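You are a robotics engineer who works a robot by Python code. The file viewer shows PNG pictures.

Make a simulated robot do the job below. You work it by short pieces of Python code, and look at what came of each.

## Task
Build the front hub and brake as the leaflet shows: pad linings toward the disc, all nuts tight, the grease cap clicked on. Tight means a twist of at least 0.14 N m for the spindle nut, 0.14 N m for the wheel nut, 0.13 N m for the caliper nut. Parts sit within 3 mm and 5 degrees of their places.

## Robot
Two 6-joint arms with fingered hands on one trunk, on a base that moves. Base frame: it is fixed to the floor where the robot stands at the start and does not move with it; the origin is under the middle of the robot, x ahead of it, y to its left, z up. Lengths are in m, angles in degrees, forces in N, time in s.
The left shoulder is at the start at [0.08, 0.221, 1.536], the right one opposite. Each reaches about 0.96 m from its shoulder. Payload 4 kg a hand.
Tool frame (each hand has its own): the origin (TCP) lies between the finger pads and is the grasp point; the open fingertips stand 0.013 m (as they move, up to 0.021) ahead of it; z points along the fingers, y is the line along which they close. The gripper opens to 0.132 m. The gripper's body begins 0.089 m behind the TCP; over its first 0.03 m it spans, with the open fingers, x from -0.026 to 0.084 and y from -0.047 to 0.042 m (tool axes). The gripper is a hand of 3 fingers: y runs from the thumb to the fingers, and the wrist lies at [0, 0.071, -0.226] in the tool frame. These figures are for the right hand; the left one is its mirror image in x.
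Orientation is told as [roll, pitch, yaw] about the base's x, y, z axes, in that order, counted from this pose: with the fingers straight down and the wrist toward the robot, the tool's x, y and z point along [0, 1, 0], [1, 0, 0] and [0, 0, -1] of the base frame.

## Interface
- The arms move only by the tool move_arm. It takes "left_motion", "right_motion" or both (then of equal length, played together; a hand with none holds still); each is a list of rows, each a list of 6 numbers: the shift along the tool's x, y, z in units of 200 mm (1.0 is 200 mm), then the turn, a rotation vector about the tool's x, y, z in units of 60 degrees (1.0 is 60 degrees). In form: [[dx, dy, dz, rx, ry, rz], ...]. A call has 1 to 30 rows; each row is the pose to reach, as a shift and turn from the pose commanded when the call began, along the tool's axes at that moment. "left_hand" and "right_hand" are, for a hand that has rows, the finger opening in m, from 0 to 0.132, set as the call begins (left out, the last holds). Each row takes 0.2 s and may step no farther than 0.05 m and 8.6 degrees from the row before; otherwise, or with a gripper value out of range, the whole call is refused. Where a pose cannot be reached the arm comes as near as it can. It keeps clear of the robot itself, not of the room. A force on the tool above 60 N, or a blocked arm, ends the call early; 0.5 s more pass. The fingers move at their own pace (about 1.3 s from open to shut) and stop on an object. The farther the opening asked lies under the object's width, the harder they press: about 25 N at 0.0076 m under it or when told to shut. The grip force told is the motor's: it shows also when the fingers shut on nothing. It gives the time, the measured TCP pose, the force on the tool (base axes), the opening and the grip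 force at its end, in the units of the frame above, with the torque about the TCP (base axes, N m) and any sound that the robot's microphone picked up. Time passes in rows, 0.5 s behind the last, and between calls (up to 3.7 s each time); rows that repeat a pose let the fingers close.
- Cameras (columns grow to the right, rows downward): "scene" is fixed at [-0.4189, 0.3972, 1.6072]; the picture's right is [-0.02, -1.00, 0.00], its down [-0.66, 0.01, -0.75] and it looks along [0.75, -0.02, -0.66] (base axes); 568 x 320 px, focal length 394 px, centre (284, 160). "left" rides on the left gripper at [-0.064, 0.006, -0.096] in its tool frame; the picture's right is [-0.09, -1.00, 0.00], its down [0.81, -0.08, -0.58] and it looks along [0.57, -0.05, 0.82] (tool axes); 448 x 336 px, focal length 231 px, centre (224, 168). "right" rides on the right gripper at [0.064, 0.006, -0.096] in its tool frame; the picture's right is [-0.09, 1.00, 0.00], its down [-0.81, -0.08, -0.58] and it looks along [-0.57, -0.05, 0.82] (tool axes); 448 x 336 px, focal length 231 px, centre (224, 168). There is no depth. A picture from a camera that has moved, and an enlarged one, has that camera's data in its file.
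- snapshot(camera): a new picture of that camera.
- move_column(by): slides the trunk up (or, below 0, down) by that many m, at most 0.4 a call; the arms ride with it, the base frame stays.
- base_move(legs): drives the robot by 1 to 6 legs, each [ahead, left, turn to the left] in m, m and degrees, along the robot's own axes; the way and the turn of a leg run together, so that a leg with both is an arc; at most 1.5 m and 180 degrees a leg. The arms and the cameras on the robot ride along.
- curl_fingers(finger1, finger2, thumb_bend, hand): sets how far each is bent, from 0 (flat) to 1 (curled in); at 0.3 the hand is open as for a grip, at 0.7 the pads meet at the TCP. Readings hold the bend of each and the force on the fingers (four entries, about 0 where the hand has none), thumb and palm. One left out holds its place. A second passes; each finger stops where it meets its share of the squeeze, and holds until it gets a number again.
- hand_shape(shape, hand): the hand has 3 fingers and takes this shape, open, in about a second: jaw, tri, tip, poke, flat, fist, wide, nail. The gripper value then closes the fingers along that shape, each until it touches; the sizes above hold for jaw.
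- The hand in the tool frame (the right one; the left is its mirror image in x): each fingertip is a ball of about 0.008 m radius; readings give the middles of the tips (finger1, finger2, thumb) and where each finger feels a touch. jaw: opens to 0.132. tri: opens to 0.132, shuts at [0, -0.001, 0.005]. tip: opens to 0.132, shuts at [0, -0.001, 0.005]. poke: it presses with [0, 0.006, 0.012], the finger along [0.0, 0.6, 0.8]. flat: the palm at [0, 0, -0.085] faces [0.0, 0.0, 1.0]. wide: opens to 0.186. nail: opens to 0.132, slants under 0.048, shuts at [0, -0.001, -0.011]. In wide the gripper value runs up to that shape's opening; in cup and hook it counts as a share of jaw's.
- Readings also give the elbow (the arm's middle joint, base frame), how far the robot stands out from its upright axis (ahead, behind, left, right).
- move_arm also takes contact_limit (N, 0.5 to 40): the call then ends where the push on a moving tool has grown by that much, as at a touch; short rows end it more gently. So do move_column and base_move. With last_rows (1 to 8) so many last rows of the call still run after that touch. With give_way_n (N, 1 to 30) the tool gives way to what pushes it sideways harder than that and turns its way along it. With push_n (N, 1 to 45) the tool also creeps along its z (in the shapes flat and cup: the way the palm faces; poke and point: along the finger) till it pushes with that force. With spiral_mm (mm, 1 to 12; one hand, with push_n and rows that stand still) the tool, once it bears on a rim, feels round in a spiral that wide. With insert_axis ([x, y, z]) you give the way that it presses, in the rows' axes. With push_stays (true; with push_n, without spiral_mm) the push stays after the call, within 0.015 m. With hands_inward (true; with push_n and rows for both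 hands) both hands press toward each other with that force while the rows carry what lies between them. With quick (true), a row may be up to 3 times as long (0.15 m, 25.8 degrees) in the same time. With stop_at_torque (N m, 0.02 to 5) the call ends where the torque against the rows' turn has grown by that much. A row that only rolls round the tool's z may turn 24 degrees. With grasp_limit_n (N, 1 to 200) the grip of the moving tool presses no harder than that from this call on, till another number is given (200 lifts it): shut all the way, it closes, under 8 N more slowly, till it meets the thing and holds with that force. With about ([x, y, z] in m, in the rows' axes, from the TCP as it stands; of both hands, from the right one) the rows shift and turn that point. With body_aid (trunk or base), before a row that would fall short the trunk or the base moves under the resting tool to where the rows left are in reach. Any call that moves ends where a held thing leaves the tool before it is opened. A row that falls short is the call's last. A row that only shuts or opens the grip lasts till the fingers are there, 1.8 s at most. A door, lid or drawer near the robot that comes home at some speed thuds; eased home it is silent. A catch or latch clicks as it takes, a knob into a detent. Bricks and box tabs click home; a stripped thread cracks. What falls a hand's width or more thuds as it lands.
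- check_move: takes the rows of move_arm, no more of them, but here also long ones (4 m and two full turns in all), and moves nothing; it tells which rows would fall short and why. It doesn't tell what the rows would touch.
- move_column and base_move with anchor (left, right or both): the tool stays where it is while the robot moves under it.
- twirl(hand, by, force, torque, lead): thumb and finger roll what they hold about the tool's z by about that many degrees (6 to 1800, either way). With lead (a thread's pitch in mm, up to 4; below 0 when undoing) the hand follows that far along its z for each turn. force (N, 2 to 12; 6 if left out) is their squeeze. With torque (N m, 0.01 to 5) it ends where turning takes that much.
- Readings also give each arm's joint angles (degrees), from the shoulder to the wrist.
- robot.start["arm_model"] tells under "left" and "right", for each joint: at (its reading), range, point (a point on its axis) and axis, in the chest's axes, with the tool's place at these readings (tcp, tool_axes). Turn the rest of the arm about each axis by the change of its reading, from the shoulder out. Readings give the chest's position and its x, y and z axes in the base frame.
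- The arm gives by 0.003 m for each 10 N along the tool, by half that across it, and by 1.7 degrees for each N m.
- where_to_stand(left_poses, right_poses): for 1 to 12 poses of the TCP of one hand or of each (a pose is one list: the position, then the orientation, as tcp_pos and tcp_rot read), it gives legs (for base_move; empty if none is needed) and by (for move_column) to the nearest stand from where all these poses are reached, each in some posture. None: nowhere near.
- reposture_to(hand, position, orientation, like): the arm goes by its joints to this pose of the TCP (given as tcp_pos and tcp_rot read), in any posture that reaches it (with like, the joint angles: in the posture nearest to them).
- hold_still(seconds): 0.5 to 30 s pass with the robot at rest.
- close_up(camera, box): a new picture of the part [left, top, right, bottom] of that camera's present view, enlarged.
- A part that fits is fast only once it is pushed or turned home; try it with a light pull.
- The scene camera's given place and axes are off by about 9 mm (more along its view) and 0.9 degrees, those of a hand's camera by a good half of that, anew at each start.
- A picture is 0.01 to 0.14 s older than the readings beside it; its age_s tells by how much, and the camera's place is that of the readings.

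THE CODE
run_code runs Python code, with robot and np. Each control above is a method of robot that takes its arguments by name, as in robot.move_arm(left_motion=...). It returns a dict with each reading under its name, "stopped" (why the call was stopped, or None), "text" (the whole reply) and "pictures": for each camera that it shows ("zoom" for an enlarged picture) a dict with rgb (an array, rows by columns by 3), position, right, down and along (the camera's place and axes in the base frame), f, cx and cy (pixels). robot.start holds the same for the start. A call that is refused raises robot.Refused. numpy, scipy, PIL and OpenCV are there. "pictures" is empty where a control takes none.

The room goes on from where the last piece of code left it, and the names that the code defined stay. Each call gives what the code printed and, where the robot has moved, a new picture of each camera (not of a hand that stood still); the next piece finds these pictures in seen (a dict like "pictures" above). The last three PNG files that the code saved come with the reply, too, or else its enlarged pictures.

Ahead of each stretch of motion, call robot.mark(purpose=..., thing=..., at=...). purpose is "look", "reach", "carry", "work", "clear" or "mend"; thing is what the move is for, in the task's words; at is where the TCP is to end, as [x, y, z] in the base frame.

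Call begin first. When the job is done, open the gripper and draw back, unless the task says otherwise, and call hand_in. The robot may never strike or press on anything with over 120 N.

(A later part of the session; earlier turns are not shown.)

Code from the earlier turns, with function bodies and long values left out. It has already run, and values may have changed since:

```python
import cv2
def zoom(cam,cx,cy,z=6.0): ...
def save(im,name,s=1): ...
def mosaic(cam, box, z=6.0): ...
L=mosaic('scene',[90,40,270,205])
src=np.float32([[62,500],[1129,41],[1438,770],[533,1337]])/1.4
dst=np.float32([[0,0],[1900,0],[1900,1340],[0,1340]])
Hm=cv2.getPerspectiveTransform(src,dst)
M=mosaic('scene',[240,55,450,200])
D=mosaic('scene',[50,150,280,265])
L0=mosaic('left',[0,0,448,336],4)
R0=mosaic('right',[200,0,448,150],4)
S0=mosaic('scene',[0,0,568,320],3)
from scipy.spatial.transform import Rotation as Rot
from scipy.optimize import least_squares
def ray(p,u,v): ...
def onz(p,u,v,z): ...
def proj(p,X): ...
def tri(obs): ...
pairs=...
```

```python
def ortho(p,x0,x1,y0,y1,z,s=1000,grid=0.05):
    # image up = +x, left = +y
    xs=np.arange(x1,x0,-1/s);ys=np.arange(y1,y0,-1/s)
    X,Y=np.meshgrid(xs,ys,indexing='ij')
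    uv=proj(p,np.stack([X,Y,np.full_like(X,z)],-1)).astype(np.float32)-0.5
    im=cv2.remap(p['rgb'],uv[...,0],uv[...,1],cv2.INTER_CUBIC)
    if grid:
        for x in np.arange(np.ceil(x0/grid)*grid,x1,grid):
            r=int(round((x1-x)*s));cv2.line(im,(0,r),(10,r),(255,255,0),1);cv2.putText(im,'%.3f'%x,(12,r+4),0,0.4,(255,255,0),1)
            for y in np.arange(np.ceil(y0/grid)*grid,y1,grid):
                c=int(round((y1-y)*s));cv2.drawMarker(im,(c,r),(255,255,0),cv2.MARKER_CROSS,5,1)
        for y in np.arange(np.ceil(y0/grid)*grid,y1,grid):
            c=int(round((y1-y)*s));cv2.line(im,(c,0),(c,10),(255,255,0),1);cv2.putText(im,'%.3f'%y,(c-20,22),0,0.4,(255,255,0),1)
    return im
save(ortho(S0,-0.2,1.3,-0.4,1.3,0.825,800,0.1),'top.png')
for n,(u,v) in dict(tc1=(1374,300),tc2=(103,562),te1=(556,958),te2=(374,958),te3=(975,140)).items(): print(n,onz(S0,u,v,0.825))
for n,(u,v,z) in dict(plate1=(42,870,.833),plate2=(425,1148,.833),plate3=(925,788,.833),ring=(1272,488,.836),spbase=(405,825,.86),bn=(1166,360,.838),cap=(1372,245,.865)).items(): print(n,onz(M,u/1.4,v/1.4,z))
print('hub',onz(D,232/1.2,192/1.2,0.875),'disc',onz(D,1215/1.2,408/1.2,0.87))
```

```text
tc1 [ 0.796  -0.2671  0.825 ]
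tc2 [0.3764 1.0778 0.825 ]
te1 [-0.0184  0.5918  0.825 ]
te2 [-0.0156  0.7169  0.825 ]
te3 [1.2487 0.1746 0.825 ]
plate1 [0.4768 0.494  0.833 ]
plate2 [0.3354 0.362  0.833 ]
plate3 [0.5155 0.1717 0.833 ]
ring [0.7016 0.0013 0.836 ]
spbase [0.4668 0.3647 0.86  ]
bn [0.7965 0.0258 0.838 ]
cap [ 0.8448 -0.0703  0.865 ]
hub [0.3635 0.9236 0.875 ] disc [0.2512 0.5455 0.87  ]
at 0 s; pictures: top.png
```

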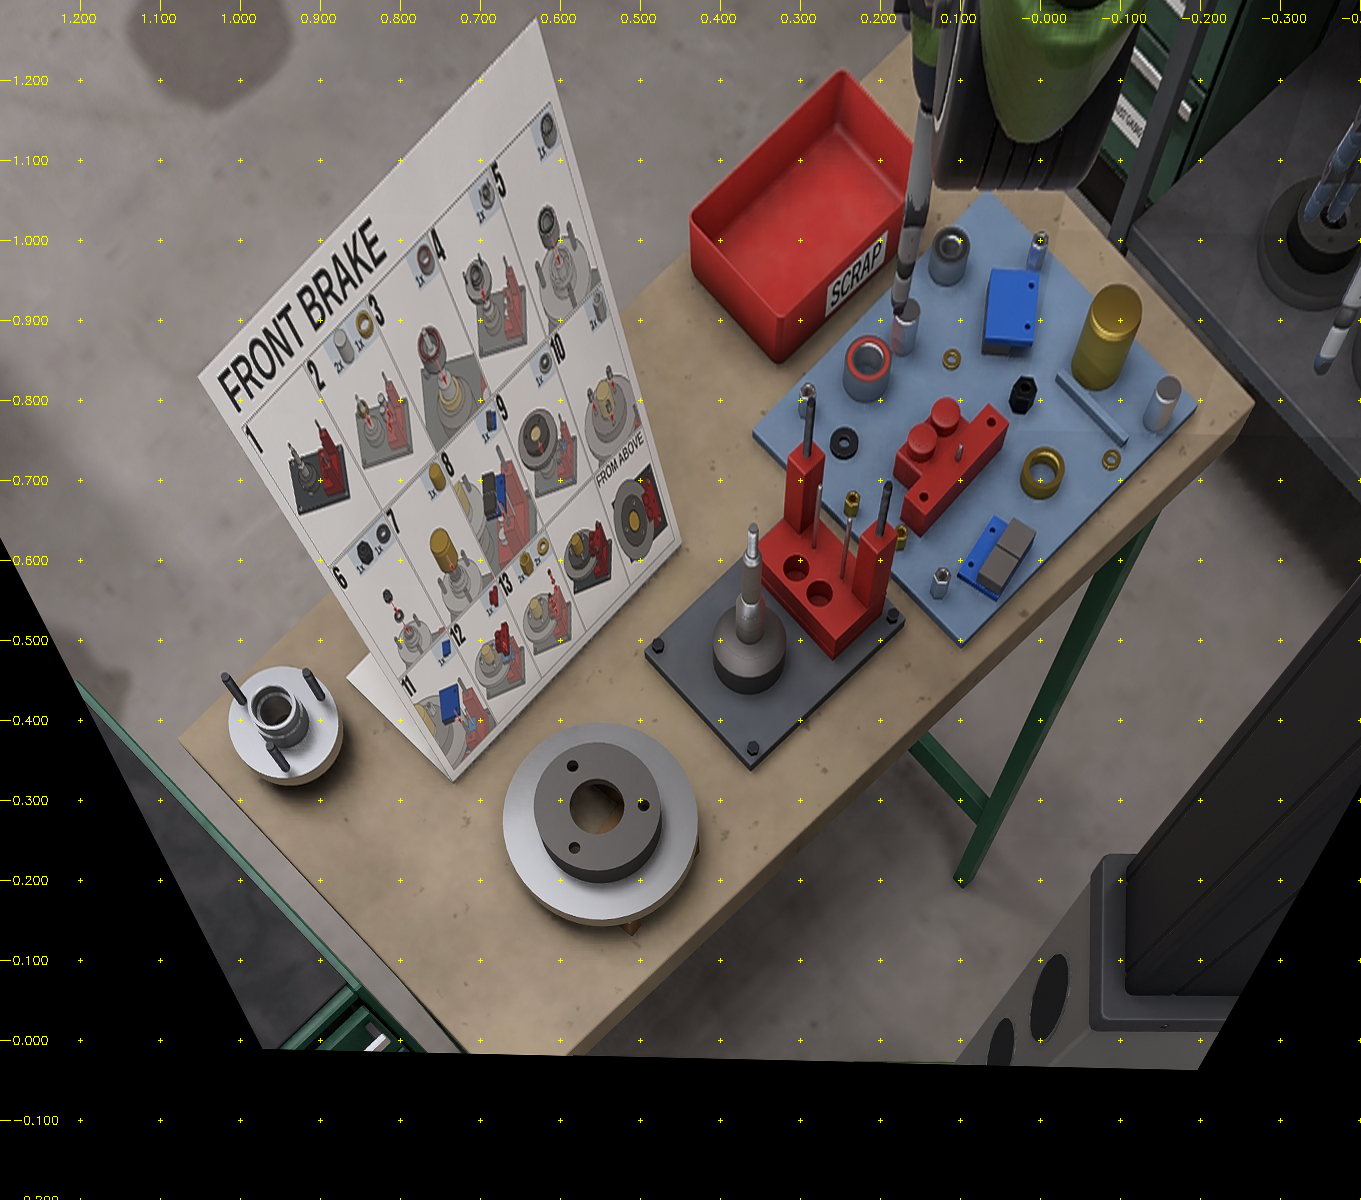

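```python
AM=robot.start['arm_model']
R0T=np.array([[0,1,0],[1,0,0],[0,0,-1.]]).T   # columns: tool x,y,z
def rpy2R(r): return Rot.from_euler('xyz',r,degrees=True).as_matrix()@R0T
def R2rpy(R): return Rot.from_matrix(R@R0T.T).as_euler('xyz',degrees=True)
print(rpy2R([0,-28.7,0.1]))
JI=[0,1,3,4,5,6]
def fk_chest(h,q,pts=False):
    m=AM[h];R=np.eye(3);t=np.zeros(3);P=[]
    for i in JI:
        ax=np.array(m['axis'][i]);ax=ax/np.linalg.norm(ax);p=np.array(m['point'][i])
        P.append(R@p+t)
        Ri=Rot.from_rotvec(ax*np.radians(q[i]-m['at'][i])).as_matrix()
        t=t+R@(p-Ri@p);R=R@Ri
    T=np.array(m['tool_axes']).T
    U,_,V=np.linalg.svd(T);T=U@V
    out=(R@np.array(m['tcp'])+t,R@T)
    return out+(np.array(P),) if pts else out
def ik_chest(h,p,R,q0):
    m=AM[h];lo=np.array([m['range'][i][0] for i in JI]);hi=np.array([m['range'][i][1] for i in JI])
    def full(x):
        q=np.zeros(7);q[JI]=x;return q
    def res(x):
        pp,RR=fk_chest(h,full(x));return np.r_[(pp-p)*1000,Rot.from_matrix(RR@R.T).as_rotvec()*200]
    s=least_squares(res,np.clip(np.array(q0,float)[JI],lo+.5,hi-.5),bounds=(lo,hi),max_nfev=60)
    return full(s.x),np.linalg.norm(s.fun)
def Rz(a): return Rot.from_euler('z',a,degrees=True).as_matrix()
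def ik(h,p,R,stand,q0=(0,30,0,50,0,-80,0),pts=False):
    x,y,hd,z=stand;Rc=Rz(hd);c=np.array([x,y,z])+Rc@[0.0062,0,0]
    q,e=ik_chest(h,Rc.T@(np.array(p)-c),Rc.T@R,q0)
    if pts: return q,e,fk_chest(h,q,True)[2]@Rc.T+c
    return q,e
TH=43.5;A_=np.array([np.cos(np.radians(TH)),np.sin(np.radians(TH)),0]);B_=np.array([-A_[1],A_[0],0])
def ab(p): return np.array([p[0]*A_[0]+p[1]*A_[1],p[0]*B_[0]+p[1]*B_[1],p[2] if len(p)>2 else 0])
def xy(a,b,z=0): return a*A_+b*B_+np.array([0,0,z])
rp=robot.start['pictures']['right']
for z in (0.15,0.25,0.3): print('base front',z,onz(rp,88,20,z),onz(rp,70,60,z),onz(rp,0,68,z))
print('leg',ab(onz(S0,1195,700,0)))
for z in (0.5,0.6,0.7,0.8): print('pedestal',z,onz(S0,1393,660,z),onz(S0,1480,880,z),onz(S0,1433,680,z),onz(S0,1505,830,z))
# leaflet top: assume the plane leans back about the bottom edge
b1=onz(S0,462,596,0.825);b2=onz(S0,783,396,0.825);print(ab(b1),ab(b2))
for z in (1.0,1.05,1.1): print(z,ab(onz(S0,293,298,z)),ab(onz(S0,673,136,z)))
save(mosaic('right',[0,0,448,336],2),'r0.png')
```

```text
[[-0.0017  0.8771  0.4802]
 [ 1.      0.0015  0.0008]
 [-0.      0.4802 -0.8771]]
base front 0.15 [ 0.1952 -0.1304  0.15  ] [ 0.0749 -0.2448  0.15  ] [-0.2017 -0.2468  0.15  ]
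base front 0.25 [ 0.245  -0.1307  0.25  ] [ 0.1376 -0.2328  0.25  ] [-0.1094 -0.2346  0.25  ]
base front 0.3 [ 0.2699 -0.1308  0.3   ] [ 0.169  -0.2268  0.3   ] [-0.0632 -0.2284  0.3   ]
leg [ 0.459  -0.7337  0.    ]
pedestal 0.5 [ 0.502  -0.2802  0.5   ] [ 0.21  -0.262  0.5  ] [ 0.4703 -0.3166  0.5   ] [ 0.2671 -0.3133  0.5   ]
pedestal 0.6 [ 0.4189 -0.219   0.6   ] [ 0.1532 -0.2025  0.6   ] [ 0.39   -0.2521  0.6   ] [ 0.2051 -0.2491  0.6   ]
pedestal 0.7 [ 0.3357 -0.1579  0.7   ] [ 0.0964 -0.143   0.7   ] [ 0.3097 -0.1877  0.7   ] [ 0.1432 -0.1849  0.7   ]
pedestal 0.8 [ 0.2525 -0.0967  0.8   ] [ 0.0396 -0.0834  0.8   ] [ 0.2294 -0.1232  0.8   ] [ 0.0812 -0.1208  0.8   ]
[0.7407 0.3081 0.825 ] [ 0.7578 -0.0998  0.825 ]
1.0 [1.0231 0.2778 1.    ] [ 1.0461 -0.1968  1.    ]
1.05 [0.9363 0.3024 1.05  ] [ 0.9574 -0.1331  1.05  ]
1.1 [0.8496 0.327  1.1   ] [ 0.8688 -0.0694  1.1   ]
at 0 s; pictures: r0.png
```

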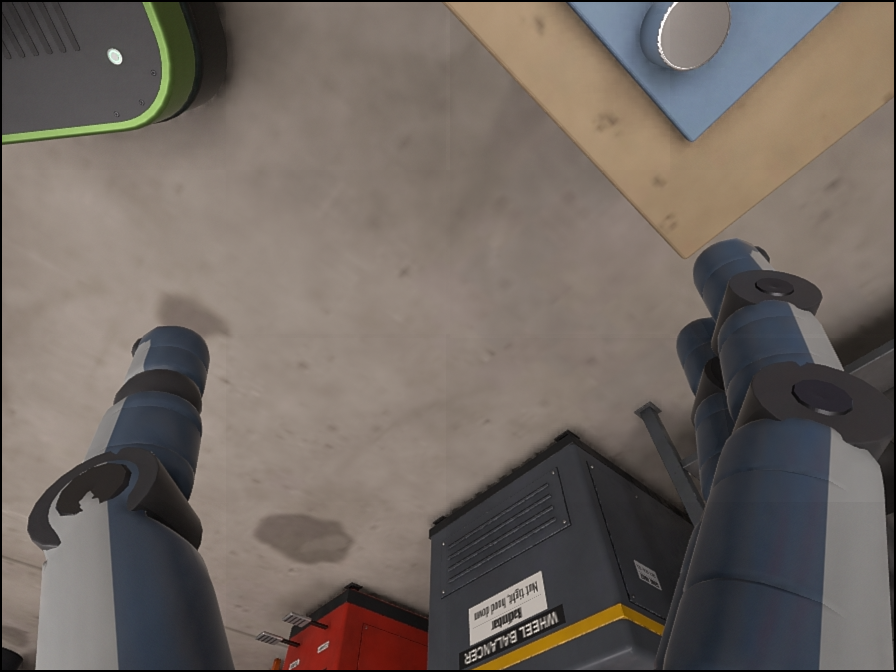

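```python
def Mz(u,v,z): return onz(M,u/1.4,v/1.4,z)
def hgt(p,ub,vb,zb,ut,vt,s=1.4):
    B=onz(p,ub/s,vb/s,zb);o,d=ray(p,ut/s,vt/s)
    t=((B-o)[:2]@d[:2])/(d[:2]@d[:2]);return B,(o+t*d)
zt=0.825
# plate
B,T=hgt(M,425,1163,zt,425,1148);print('plate',ab(B),ab(T));zp=T[2]
B,T=hgt(M,697,880,zp,697,832);print('calbase',ab(B),ab(T));zc=T[2]
for n,uv in dict(bore1=(549,685),bore2=(631,735),pin1=(600,644),pin2=(698,702)).items(): print(n,ab(Mz(*uv,zc)))
print('bore dia',np.linalg.norm(Mz(506,685,zc)-Mz(592,685,zc)))
B,T=hgt(M,600,644,zc,605,532);print('pin',ab(B),ab(T))
B,T=hgt(M,796,763,zc,804,650);print('post',ab(B),ab(T));zq=T[2]
for uv in [(804,650),(744,618),(861,603),(556,513),(501,483),(614,474)]: print(' post corner',ab(Mz(*uv,zq)))
B,T=hgt(M,804,614,zq,813,525);print('stud2',ab(B),ab(T))
B,T=hgt(M,559,477,zq,562,389);print('stud1',ab(B),ab(T))
B,T=hgt(M,404,880,zp,405,608);print('spindle',ab(B),ab(T))
def wid(p,u1,u2,v,z,s=1.4): return np.linalg.norm(onz(p,u1/s,v/s,z)-onz(p,u2/s,v/s,z))
print('sp dia',wid(M,279,531,880,zp),wid(M,356,453,800,.87),wid(M,373,437,680,.92),wid(M,389,421,610,.95))
zm=zt+.003
for n,(u1,u2,v,z) in dict(ring=(1207,1338,490,.836),rb=(647,779,323,.845),bb=(847,950,165,.843),p2=(1537,1614,358,.853),cap=(1300,1445,250,.87),bw=(625,709,455,.83),gw=(921,972,320,.83),bn=(1130,1204,360,.84),wn=(995,1054,692,.843),gn=(686,732,550,.838)).items(): print(n,wid(M,u1,u2,v,z))
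print('hub',np.linalg.norm(onz(D,60/1.2,270/1.2,.865)-onz(D,432/1.2,190/1.2,.865)),np.linalg.norm(onz(D,150/1.2,225/1.2,.875)-onz(D,330/1.2,190/1.2,.875)))
print('disc',np.linalg.norm(onz(D,881/1.2,495/1.2,.85)-onz(D,1556/1.2,430/1.2,.85)),np.linalg.norm(onz(D,998/1.2,432/1.2,.87)-onz(D,1432/1.2,395/1.2,.87)),np.linalg.norm(onz(D,1122/1.2,415/1.2,.87)-onz(D,1309/1.2,400/1.2,.87)))
for uv in [(1149,309),(1374,401),(1121,516)]: print('disc hole',ab(onz(D,uv[0]/1.2,uv[1]/1.2,.87)))
for uv in [(119,131),(373,119),(177,279)]: print('hub stud',ab(onz(D,uv[0]/1.2,uv[1]/1.2,.895)))
parts=dict(p1=(805,255,.853),p2=(1576,358,.853),ring=(1272,488,.836),rb=(713,321,.845),bb=(899,163,.843),bw=(667,455,.83),bn=(1166,360,.84),cap=(1372,245,.87),padA=(1183,657,.833),padB=(1088,243,.843),wn1=(550,375,.843),wn2=(1024,692,.843),wn3=(1129,155,.843),bridge=(1008,481,.846),gw1=(947,320,.83),gw2=(1468,473,.83),gn1=(709,550,.838),gn2=(872,610,.838))
for n,v in parts.items(): print(n,ab(Mz(*v)))
```

```text
plate [0.4931 0.0309 0.825 ] [0.4932 0.031  0.832 ]
calbase [ 0.5181 -0.1327  0.832 ] [ 0.5192 -0.1319  0.8543]
bore1 [ 0.6134 -0.1568  0.8543]
bore2 [ 0.5721 -0.1562  0.8543]
pin1 [ 0.6171 -0.189   0.8543]
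pin2 [ 0.5677 -0.1884  0.8543]
bore dia 0.031939459161853166
pin [ 0.6171 -0.189   0.8543] [ 0.6175 -0.1887  0.9056]
post [ 0.5193 -0.1864  0.8543] [ 0.5206 -0.1855  0.9051]
 post corner [ 0.5206 -0.1855  0.9051]
 post corner [ 0.5476 -0.185   0.9051]
 post corner [ 0.524  -0.2215  0.9051]
 post corner [ 0.6388 -0.1853  0.9051]
 post corner [ 0.6666 -0.1851  0.9051]
 post corner [ 0.6408 -0.2196  0.9051]
stud2 [ 0.5341 -0.2019  0.9051] [ 0.5343 -0.2018  0.9435]
stud1 [ 0.654  -0.2035  0.9051] [ 0.6543 -0.2032  0.9439]
spindle [ 0.5917 -0.0586  0.832 ] [ 0.592  -0.0583  0.9521]
sp dia 0.08984738915369052 0.03382710650244459 0.021734605410405585 0.010670970719497491
ring 0.05372629987786083
rb 0.05734098068711546
bb 0.04812542391055669
p2 0.03260782524791228
cap 0.06289342605768918
bw 0.03521221699836695
gw 0.022619601971313297
bn 0.03185060203309655
wn 0.02218256831994653
gn 0.01837510943732916
hub 0.1300824112851067 0.06267812099129057
disc 0.23496299844626453 0.14961549094983936 0.06460716659976071
disc hole [0.6126 0.2103 0.87  ]
disc hole [0.5212 0.1815 0.87  ]
disc hole [0.5413 0.275  0.87  ]
hub stud [0.9362 0.4397 0.895 ]
hub stud [0.8758 0.3694 0.895 ]
hub stud [0.8441 0.4569 0.895 ]
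p1 [ 0.7462 -0.4664  0.853 ]
p2 [ 0.4619 -0.6325  0.853 ]
ring [ 0.5098 -0.482   0.836 ]
rb [ 0.7469 -0.4059  0.845 ]
bb [ 0.7789 -0.5762  0.843 ]
bw [ 0.7065 -0.331   0.83  ]
bn [ 0.5939 -0.5266  0.84  ]
cap [ 0.5604 -0.6244  0.87  ]
padA [ 0.4712 -0.3641  0.833 ]
padB [ 0.6733 -0.579   0.843 ]
wn1 [ 0.7695 -0.3262  0.843 ]
wn2 [ 0.4943 -0.2914  0.843 ]
wn3 [ 0.7076 -0.6588  0.843 ]
bridge [ 0.5812 -0.3964  0.846 ]
gw1 [ 0.6897 -0.4995  0.83  ]
gw2 [ 0.4627 -0.5575  0.83  ]
gn1 [ 0.6422 -0.2826  0.838 ]
gn2 [ 0.571  -0.2972  0.838 ]
at 0 s; pictures: none, as the robot has not moved
```

```python
def Rpsi(psi): return rpy2R([0,0,psi+TH])
def ik_best(h,p,R,stand):
    x,y,hd,z=stand
    sh=np.array([x,y,0])+Rz(hd)@[0.08,0.221 if h=='left' else -0.221,0]
    d=np.array(p)-sh;az=np.degrees(np.arctan2(d[1],d[0]))-hd
    rel=(np.degrees(np.arctan2(R[1,1],R[0,1]))-hd-az+180)%360-180
    s=1 if h=='left' else -1
    best=None
    for j7 in (rel,-rel):
        q,e=ik(h,p,R,stand,(s*az,20,0,60,0,-80,j7))
        if best is None or e<best[1]: best=(q,e)
        if e<0.5: break
    return best
def margin(h,q):
    return min(min(q[i]-AM[h]['range'][i][0],AM[h]['range'][i][1]-q[i]) for i in JI)
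psis=list(range(-180,180,30))
print(' '*14,' '.join('%4d'%p for p in psis))
for zc_ in (1.50,1.42):
    c=xy(0.2,-0.1);stand=(c[0],c[1],TH,zc_);print('trunk',zc_)
    for h,n,p in [('right','bb',(0.779,-0.576,.835)),('right','p1',(0.746,-0.466,.84)),('right','p2',(0.462,-0.632,.84)),('right','padA',(0.471,-0.364,.835)),('right','padAup',(0.471,-0.364,.96)),('right','wn2',(0.494,-0.291,.835)),('right','bore',(0.6,-0.157,.86)),('right','sp',(0.592,-0.058,.95)),('right','spup',(0.592,-0.058,1.02)),('left','hub',(0.885,0.422,.87)),('left','disc',(0.558,0.222,.86)),('left','sp',(0.592,-0.058,.92)),('left','spup',(0.592,-0.058,1.03))]:
        row=[]
        for ps in psis:
            q,e=ik_best(h,xy(*p),Rpsi(ps),stand);row.append('%4d'%margin(h,q) if e<0.5 else '   .')
        print('%-6s%-8s'%(h,n),' '.join(row))
```

```text
-180 -150 -120  -90  -60  -30    0   30   60   90  120  150
trunk 1.5
right bb         36   46   25    .    .    .    .    .   19   43   43    .
right p1         19   52   24   18    8    5    5   10   20   24   51   12
right p2         36   20    4    .    .    .    4   20   39   38    .   38
right padA       23   32   29   11    .    .    .    .    9   26   32   29
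right padAup     10   12   13    .    .    .    .    .    .   10   13   11
right wn2        10   32   36   23    7    .    .    .    0   14   33   34
right bore       33    .   39   35   16    0    .    .    .    3   19   39
right sp         37    5   16   32   14    .    .    .    .    .    2   20
right spup       27    3   13   22    5    .    .    .    .    .    .   11
left  hub         .    .    .    .    .    .    .    .    .    .    .    .
left  disc       25    9   38   29   10    .    .    .    .    5   22   39
left  sp         31   29   10    .    .    .    .    .   10   29   31    .
left  spup       19   14    .    .    .    .    .    .    .   14   19    .
trunk 1.42
right bb         28   40   23   11    7    .    8   10   21   37   35    .
right p1         14   40   23    6    .    .    .    .    9   25   43    8
right p2         29   10    .    .    .    .    .   10   29   31    .   31
right padA       18   20   19    0    .    .    .    .    .   16   20   18
right padAup      .    0    2    .    .    .    .    .    .    0    0    .
right wn2         7   20   22   13    .    .    .    .    .    3   23   21
right bore       27    .   32   24    6    .    .    .    .    .    9   28
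right sp         25    3   12   21    4    .    .    .    .    .    .    9
right spup       14    1    9   11    .    .    .    .    .    .    .    1
left  hub        30    .   39    .    .    .    .    .    .    .    .   22
left  disc       20    6   25   19    0    .    .    .    .    .   12   26
left  sp         23   18    0    .    .    .    .    .    0   18   23    .
left  spup       11    3    .    .    .    .    .    .    .    3   11    .
at 0 s; pictures: none, as the robot has not moved
```

```python
import pickle,copy
ST={'last':robot.start}
LOG=[]
CMD={h:(np.array(robot.start[h+'_tcp_pos']),rpy2R(robot.start[h+'_tcp_rot'])) for h in ('left','right')}
def meas(h,r=None):
    r=r or ST['last'];return np.array(r[h+'_tcp_pos'],float),rpy2R(r[h+'_tcp_rot'])
def psi_of(R): return (np.degrees(np.arctan2(R[1,1],R[0,1]))-TH+180)%360-180
def rep(r,h,full=False):
    p,R=meas(h,r)
    print('t=%.1f'%r['time'],h,'ab',ab(p),'psi %.1f'%psi_of(R),'tilt',np.round(ab(R[:,2])[:2]*57.3,2),'F',ab(r[h+'_force']).round(1),'T',ab(r[h+'_ft_torque']).round(3),'open',r[h+'_opening'],'grip',r[h+'_grip_force'],'stop:',r['stopped'])
    if full: print('   tips',r[h+'_fingertips'],'ff',r[h+'_finger forces'],'q',r[h+'_joint angles'],'bend',r[h+'_bend'])
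    known=('time','left_','right_','trunk','robot x','stands','chest','at ')
    for ln in r['text'].split('\n'):
        if ln.strip() and not ln.startswith(known): print('   >>',ln)
        elif 'touch' in ln and ln.startswith(h): print('   >>',ln)
def note(r,tag=''):
    ST['last']=r;LOG.append((tag,{k:v for k,v in r.items() if k!='pictures'},copy.deepcopy(CMD)));return r
def rows_of(poses,p0,R0):
    out=[];prev=np.zeros(3)
    for p,R in poses:
        rv=Rot.from_matrix(R0.T@R).as_rotvec();n=np.linalg.norm(rv)
        if n>1e-6:
            alt=rv*(1-2*np.pi/n)
            if np.linalg.norm(alt-prev)<np.linalg.norm(rv-prev): rv=alt
        prev=rv
        out.append([float(x) for x in np.r_[R0.T@(p-p0)/0.2,np.degrees(rv)/60]])
    return out
def smooth_path(p0,R0,wps,v=0.04,w=7.5,blend=0.03,n=None,ramp=2.0):
    # wps: list of (p,R); corners are rounded; eased at both ends
    P=[p0]+[np.array(a,float) for a,b in wps];Rs=[R0]+[b for a,b in wps]
    dp=[];dR=[];cost=[0]
    for i in range(len(wps)):
        rv=Rot.from_matrix(Rs[i+1]@Rs[i].T).as_rotvec()
        c=max(np.linalg.norm(P[i+1]-P[i])/v,np.degrees(np.linalg.norm(rv))/w,1e-3);cost.append(cost[-1]+c);dR.append(rv)
    cost=np.array(cost);T=cost[-1]
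    def at(s):
        s=min(max(s,0),T);i=min(np.searchsorted(cost,s,side='right')-1,len(wps)-1);f=(s-cost[i])/(cost[i+1]-cost[i])
        return P[i]+f*(P[i+1]-P[i]),Rot.from_rotvec(dR[i]*f).as_matrix()@Rs[i]
    def sm(s):
        hw=min(blend/v,s,T-s)
        if hw<1e-6 or len(wps)==1: return at(s)
        q=[at(s+d) for d in np.linspace(-hw,hw,9)]
        return np.mean([a for a,b in q],0),Rot.from_matrix([b for a,b in q]).mean().as_matrix()
    N=n or int(np.ceil(T+ramp))
    N=max(N,1);rr=min(ramp,N/2)
    tt=np.linspace(0,N,N*20+1);vel=np.minimum(1,np.minimum(tt,N-tt)/max(rr,1e-6));s=np.r_[0,np.cumsum((vel[1:]+vel[:-1])/2)];s=s/s[-1]*T
    return [sm(s[20*k]) for k in range(1,N+1)]
def play(h,poses,hand=None,base=None,check=False,tag='',quiet=False,**kw):
    p0,R0=base or CMD[h]
    rows=rows_of(poses,p0,R0)
    if check:
        r=robot.check_move(**{h+'_motion':rows});print(len(rows),'rows:',r['text']);return r
    a={h+'_motion':rows}
    if hand is not None: a[h+'_hand']=float(hand)
    r=robot.move_arm(**a,**kw)
    if r['stopped'] or 'push_n' in kw or 'give_way_n' in kw: CMD[h]=meas(h,r)
    else: CMD[h]=poses[-1]
    note(r,tag)
    if not quiet: rep(r,h)
    return r
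def go(h,wps,hand=None,v=0.04,w=7.5,blend=0.03,n=None,ramp=2.0,base=None,**kw):
    p0,R0=base or CMD[h]
    return play(h,smooth_path(p0,R0,wps,v,w,blend,n,ramp),hand,base,**kw)
def W(a,b,z,psi): return (xy(a,b,z),Rpsi(psi))
def mark(purpose,thing,p): robot.mark(purpose=purpose,thing=thing,at=[float(round(x,4)) for x in p])
wl=[(np.array([0.66,0.36,1.13]),rpy2R([0,0,-75])@Rot.from_euler('x',0,degrees=True).as_matrix()),(np.array([0.58,0.52,1.16]),rpy2R([0,0,-140]))]
go('left',wl,check=True)
for p,R in smooth_path(*CMD['left'],wl)[::3]:
    q,e=ik_best('left',p,R,(0,0,0,1.536));print(p,R2rpy(R).round(0),q.round(0),round(e,1))
```

```text
22 rows: left hand would fall short: row 6, 7, 8, 9 (row 6: joint 5 at its end (1 is at the shoulder); short by 0.01 m and 4.0 degrees; another posture of the arm reaches the last pose; with body_aid the robot looks for a place from which the rows are in reach)
left fingertips at the last pose, as now bent (base frame): [[0.515, 0.482, 1.157], [0.53, 0.464, 1.157], [0.637, 0.568, 1.158]]
[0.7266 0.224  1.0077] [  0. -28.  -2.] [   0.   37.    0.   55.   -1. -104.   -2.] 0.0
[0.7095 0.2587 1.039 ] [  4. -21. -22.] [   3.   39.    0.   58.  -11. -113.  -25.] 0.0
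[0.691  0.2966 1.0731] [  5. -13. -42.] [   5.   40.    0.   61.  -25. -115.  -53.] 5.2
[0.6724 0.3346 1.1071] [  3.  -5. -62.] [   6.   40.    0.   67.  -37. -114.  -80.] 0.0
[0.6512 0.3776 1.1333] [  0.   0. -82.] [   9.   37.    0.   76.  -42. -107. -106.] 0.0
[0.6245 0.431  1.1433] [   0.    0. -104.] [  15.   31.    0.   87.  -34.  -96. -130.] 0.0
[0.5978 0.4844 1.1533] [   0.    0. -126.] [  23.   28.    0.   95.  -19.  -87. -154.] 0.0
[0.58 0.52 1.16] [   0.    0. -140.] [  30.   28.    0.   97.   -7.  -85. -172.] 0.0
at 0 s; pictures: scene
```

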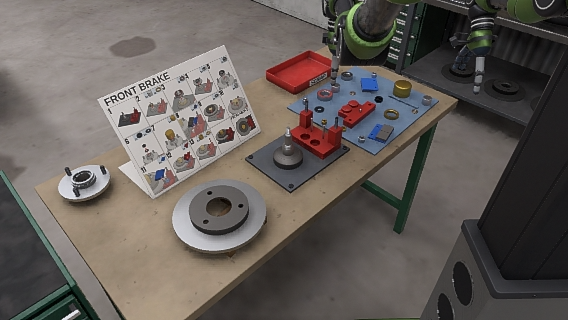

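```python
def Ryp(yaw,pitch): return Rot.from_euler('y',pitch,degrees=True).as_matrix()@rpy2R([0,0,yaw])
wl=[(np.array([0.68,0.32,1.09]),Ryp(75,-14)),(np.array([0.56,0.52,1.16]),Ryp(150,0))]
go('left',wl,check=True)
for p,R in smooth_path(*CMD['left'],wl)[::3]:
    q,e=ik_best('left',p,R,(0,0,0,1.536));print(p,R2rpy(R).round(0),q.round(0),round(e,1))
```

```text
23 rows: every row is in reach
left fingertips at the last pose, as now bent (base frame): [[0.501, 0.568, 1.157], [0.489, 0.547, 1.157], [0.624, 0.483, 1.158]]
[0.727  0.2232 1.0069] [ -1. -28.   2.] [   0.   37.    0.   55.    1. -104.    1.] 0.0
[0.7144 0.2491 1.0292] [ -8. -24.  24.] [   4.   37.    0.   59.   12. -110.   18.] 0.0
[0.7006 0.2775 1.0535] [-12. -16.  45.] [   9.   37.    0.   64.   24. -113.   37.] 0.0
[0.6869 0.3058 1.0778] [-14.  -8.  65.] [  14.   36.    0.   69.   35. -113.   57.] 0.0
[0.6629 0.3485 1.1   ] [-12.  -2.  86.] [  20.   33.    0.   76.   42. -111.   77.] 0.0
[0.6286 0.4057 1.12  ] [ -8.   0. 107.] [  26.   31.    0.   84.   43. -108.   94.] 0.0
[0.5943 0.4628 1.14  ] [ -4.   1. 129.] [  33.   30.    0.   89.   42. -105.  111.] 0.0
[0.5629 0.5152 1.1583] [ -0.   0. 148.] [  38.   31.    0.   91.   38. -102.  125.] 0.0
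at 0 s; pictures: scene
```

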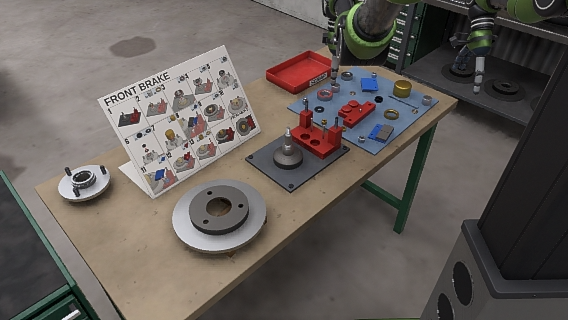

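```python
VIEWS={}
def view(name,cam,box=None,z=4):
    W_,H_=(568,320) if cam=='scene' else (448,336)
    d=mosaic(cam,box or [0,0,W_,H_],z);d['cam']=cam;d['name']=name
    if cam!='scene': d['tcp']=meas(cam);d['cmd']=copy.deepcopy(CMD[cam]);d['tips']=ST['last'][cam+'_fingertips']
    VIEWS[name]=d;return d
view('S0','scene',[30,30,470,290],6);view('L0','left');view('R0','right')
mark('reach','hub (left hand up, clear of the leaflet)',wl[-1][0])
r=go('left',wl)
print(r['text']);print(CMD['left'][0],R2rpy(CMD['left'][1]))
```

```text
t=6.1 left ab [ 0.7629 -0.0072  1.1621] psi 106.3 tilt [-0.1  -0.03] F [-0.8 -0.1 -1.3] T [-0.014 -0.015  0.02 ] open 0.132 grip 0.1 stop: None
   >> left joints allow a turn about the tool's z of: [20.0, -50.0]
time: 6.1
left_tcp_pos: [0.5583, 0.5199, 1.1621]
left_tcp_rot: [0.1, 0.0, 149.8]
left_force: [-0.5, -0.6, -1.3]
left_ft_torque: [0.0, -0.02, 0.02]
left_opening: 0.132
left_grip_force: 0.1
left_shape: jaw
left_bend: [0.3, 0.3, 0.3]
left_finger forces: [0.0, 0.1, 0.0, 0.0, 0.0, 0.0]
left_fingertips: [[-0.0115, 0.0741, 0.0053], [0.0122, 0.0744, 0.0049], [-0.0003, -0.0751, 0.0033]]
left_joint angles: [38.9, 30.7, 0.0, 92.7, 38.1, -103.1, 126.8]
left_elbow: [0.2559, 0.3602, 1.2374]
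right_tcp_pos: [0.6537, -0.1955, 0.9861]
right_tcp_rot: [0.0, 0.2, 0.1]
right_force: [0.3, 0.5, -0.2]
right_ft_torque: [0.0, 0.0, 0.01]
right_opening: 0.132
right_grip_force: 0.1
right_shape: jaw
right_bend: [0.3, 0.3, 0.3]
right_finger forces: [0.0, 0.0, 0.0, 0.0, 0.1, 0.0]
right_fingertips: [[0.0122, 0.0745, 0.0045], [-0.0122, 0.0738, 0.0049], [-0.0004, -0.0749, 0.0042]]
right_joint angles: [-2.2, 52.0, 0.0, 23.7, 1.5, -115.6, 2.3]
right_elbow: [0.3962, -0.209, 1.3362]
left joints allow a turn about the tool's z of: [20.0, -50.0]
trunk travel left (down, up): [-0.788, 0.052]
robot x, y, heading: [-0.0, -0.0018, 0.2]
stands out: [0.78, 0.29, 0.618, 0.294]
chest position: [0.0062, 0.0028, 1.5358]
chest axes: [[1.0, 0.0, -0.0034], [0.0, 1.0, -0.0009], [0.0034, 0.0009, 1.0]]
[0.56 0.52 1.16] [  0.   0. 150.]
at 6 s; pictures: scene, left, 179_zoom.png, 180_zoom.png, 181_zoom.png
```

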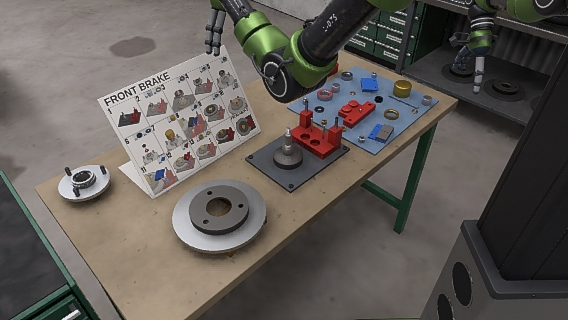

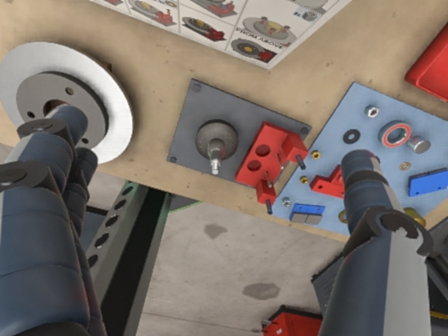

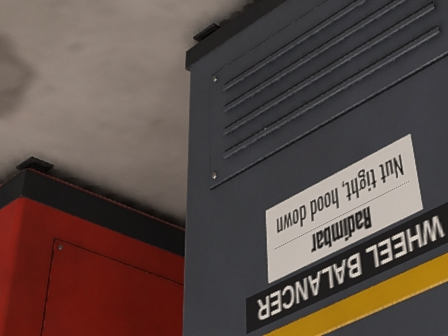

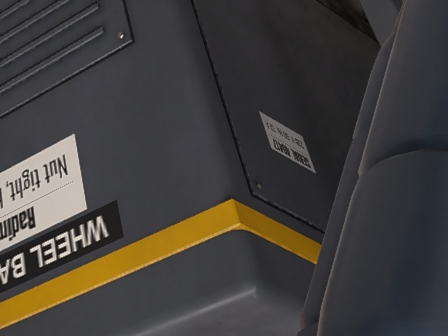

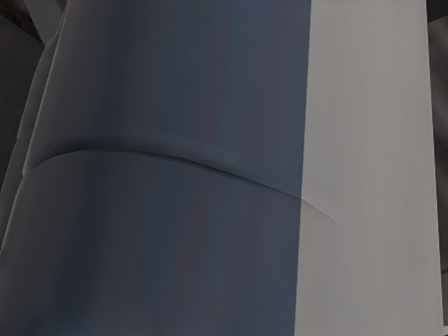

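```python
L1=view('L1','left',[0,20,448,260],6)
save(L1['rgb'][250:1300,900:2688],'l1.png')
save(L1['rgb'][0:1300,0:1400],'l1b.png')
```

```text
at 6 s; pictures: l1.png, l1b.png
```

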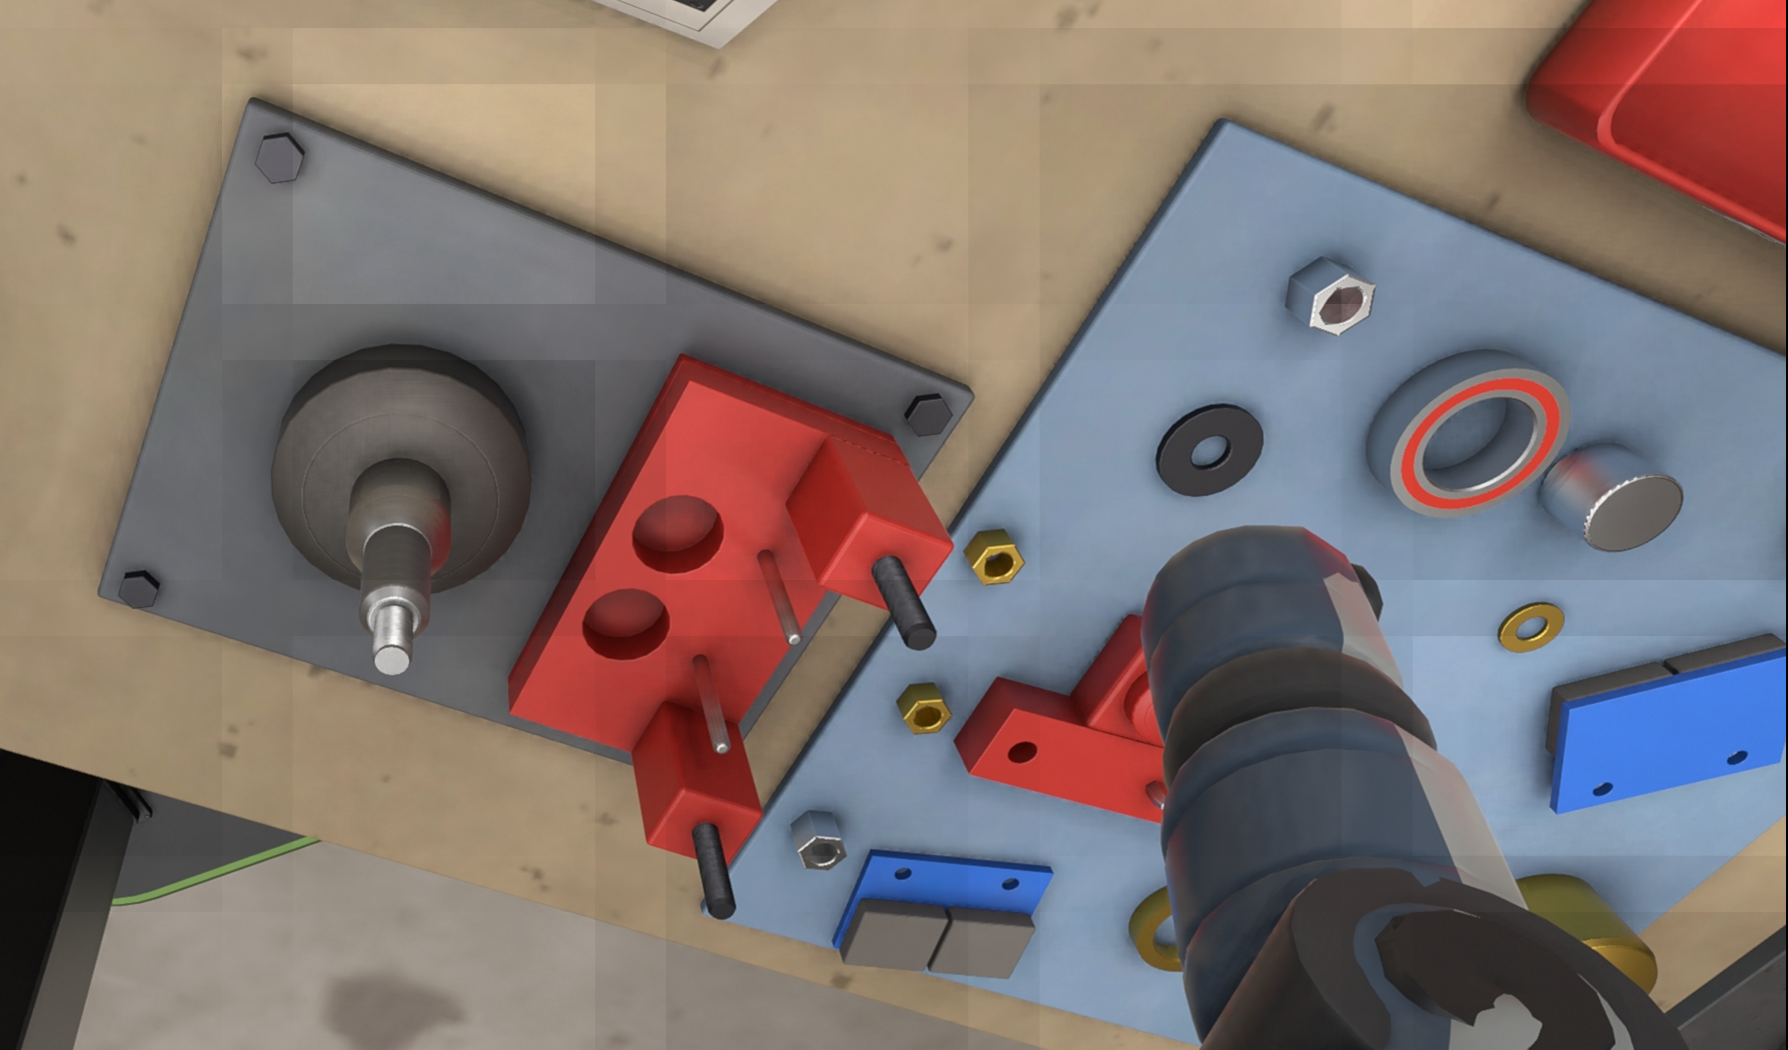

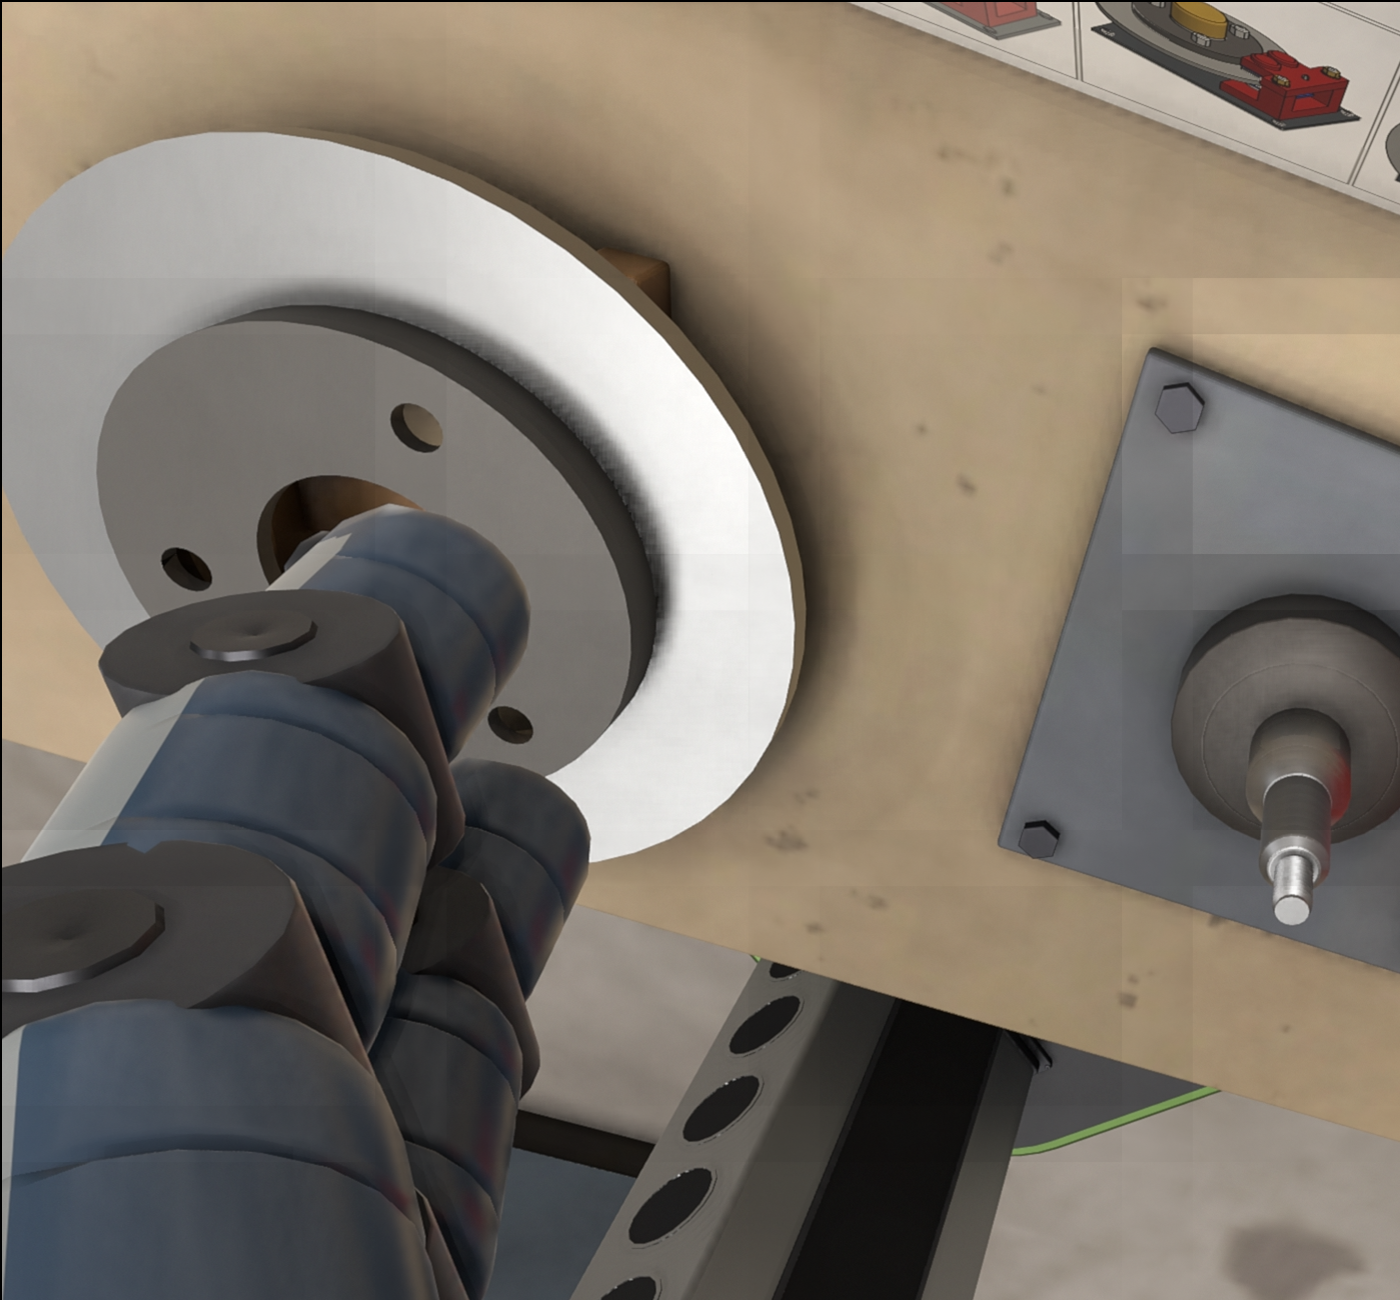

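```python
d=xy(0.2,-0.1);th=np.radians(TH)
leg=(Rz(-TH/2)@d)/(np.sin(th/2)/(th/2))
print(leg)
pr=Rz(TH)@CMD['right'][0]+d
mark('reach','spacer ring (drive up to the table)',pr)
before={h:meas(h) for h in ('left','right')}
r=note(robot.base_move(legs=[[float(leg[0]),float(leg[1]),TH]]),'base')
print(r['text'])
for h in ('left','right'): CMD[h]=meas(h);rep(r,h)
print(ab(r['robot x, y, heading'][:2]))
```

```text
[ 0.2283 -0.0192  0.    ]
time: 9.1
left_tcp_pos: [0.2623, 0.8274, 1.162]
left_tcp_rot: [0.2, -0.2, -166.6]
left_force: [0.2, 0.0, -0.1]
left_ft_torque: [0.0, 0.01, 0.01]
left_opening: 0.132
left_grip_force: 0.0
left_shape: jaw
left_bend: [0.3, 0.3, 0.3]
left_finger forces: [0.0, 0.0, 0.0, 0.1, 0.0, 0.0]
left_fingertips: [[-0.0115, 0.0741, 0.0053], [0.0122, 0.0744, 0.0049], [-0.0003, -0.0751, 0.0033]]
left_joint angles: [38.8, 30.8, 0.0, 92.6, 38.1, -103.1, 126.8]
left_elbow: [0.1502, 0.5053, 1.2329]
right_tcp_pos: [0.8219, 0.3729, 0.9863]
right_tcp_rot: [0.0, 0.2, 43.5]
right_force: [-0.2, -0.7, 0.1]
right_ft_torque: [-0.03, -0.01, -0.03]
right_opening: 0.132
right_grip_force: 0.0
right_shape: jaw
right_bend: [0.3, 0.3, 0.3]
right_finger forces: [0.0, 0.1, 0.0, 0.0, 0.1, 0.0]
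right_fingertips: [[0.0122, 0.0745, 0.0045], [-0.0122, 0.0738, 0.0049], [-0.0004, -0.0749, 0.0042]]
right_joint angles: [-2.2, 52.0, 0.0, 23.6, 1.5, -115.6, 2.3]
right_elbow: [0.6469, 0.1861, 1.3358]
trunk travel left (down, up): [-0.788, 0.052]
robot x, y, heading: [0.2124, 0.0668, 43.4]
stands out: [0.781, 0.29, 0.618, 0.293]
chest position: [0.2165, 0.0719, 1.5363]
chest axes: [[0.7254, 0.6883, -0.004], [-0.6883, 0.7254, -0.0013], [0.002, 0.0037, 1.0]]
t=9.1 left ab [0.7598 0.4196 1.162 ] psi 149.9 tilt [-0.27 -0.07] F [ 0.1 -0.1 -0.1] T [0.007 0.007 0.01 ] open 0.132 grip 0.0 stop: None
t=9.1 right ab [ 0.8529 -0.2953  0.9863] psi 0.0 tilt [-0.2  0. ] F [-0.6 -0.4  0.1] T [-0.029  0.013 -0.03 ] open 0.132 grip 0.0 stop: None
[ 0.2001 -0.0978  0.    ]
at 9 s; pictures: scene, right, left
```

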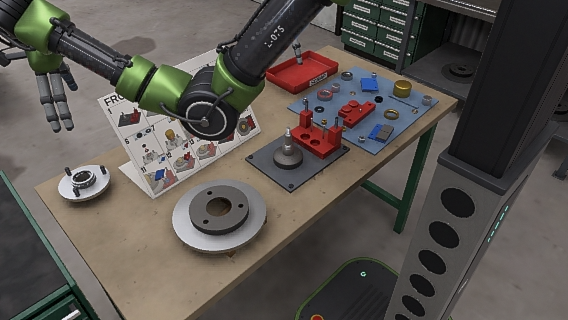

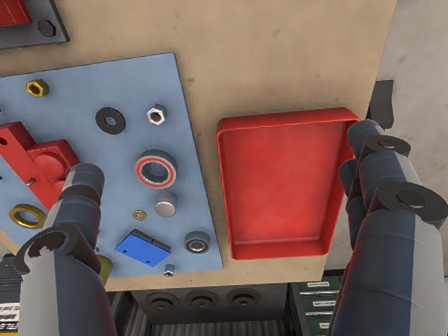

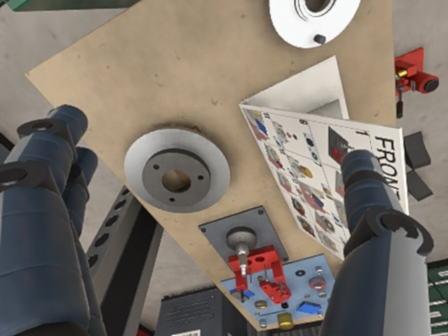

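```python
R1=view('R1','right',[0,0,300,300],6);L2=view('L2','left',[90,0,400,336],6);S1=view('S1','scene',[30,30,470,290],6)
save(R1,'r1.png');save(L2,'l2.png',0.8)
```

```text
at 9 s; pictures: r1.png, l2.png
```

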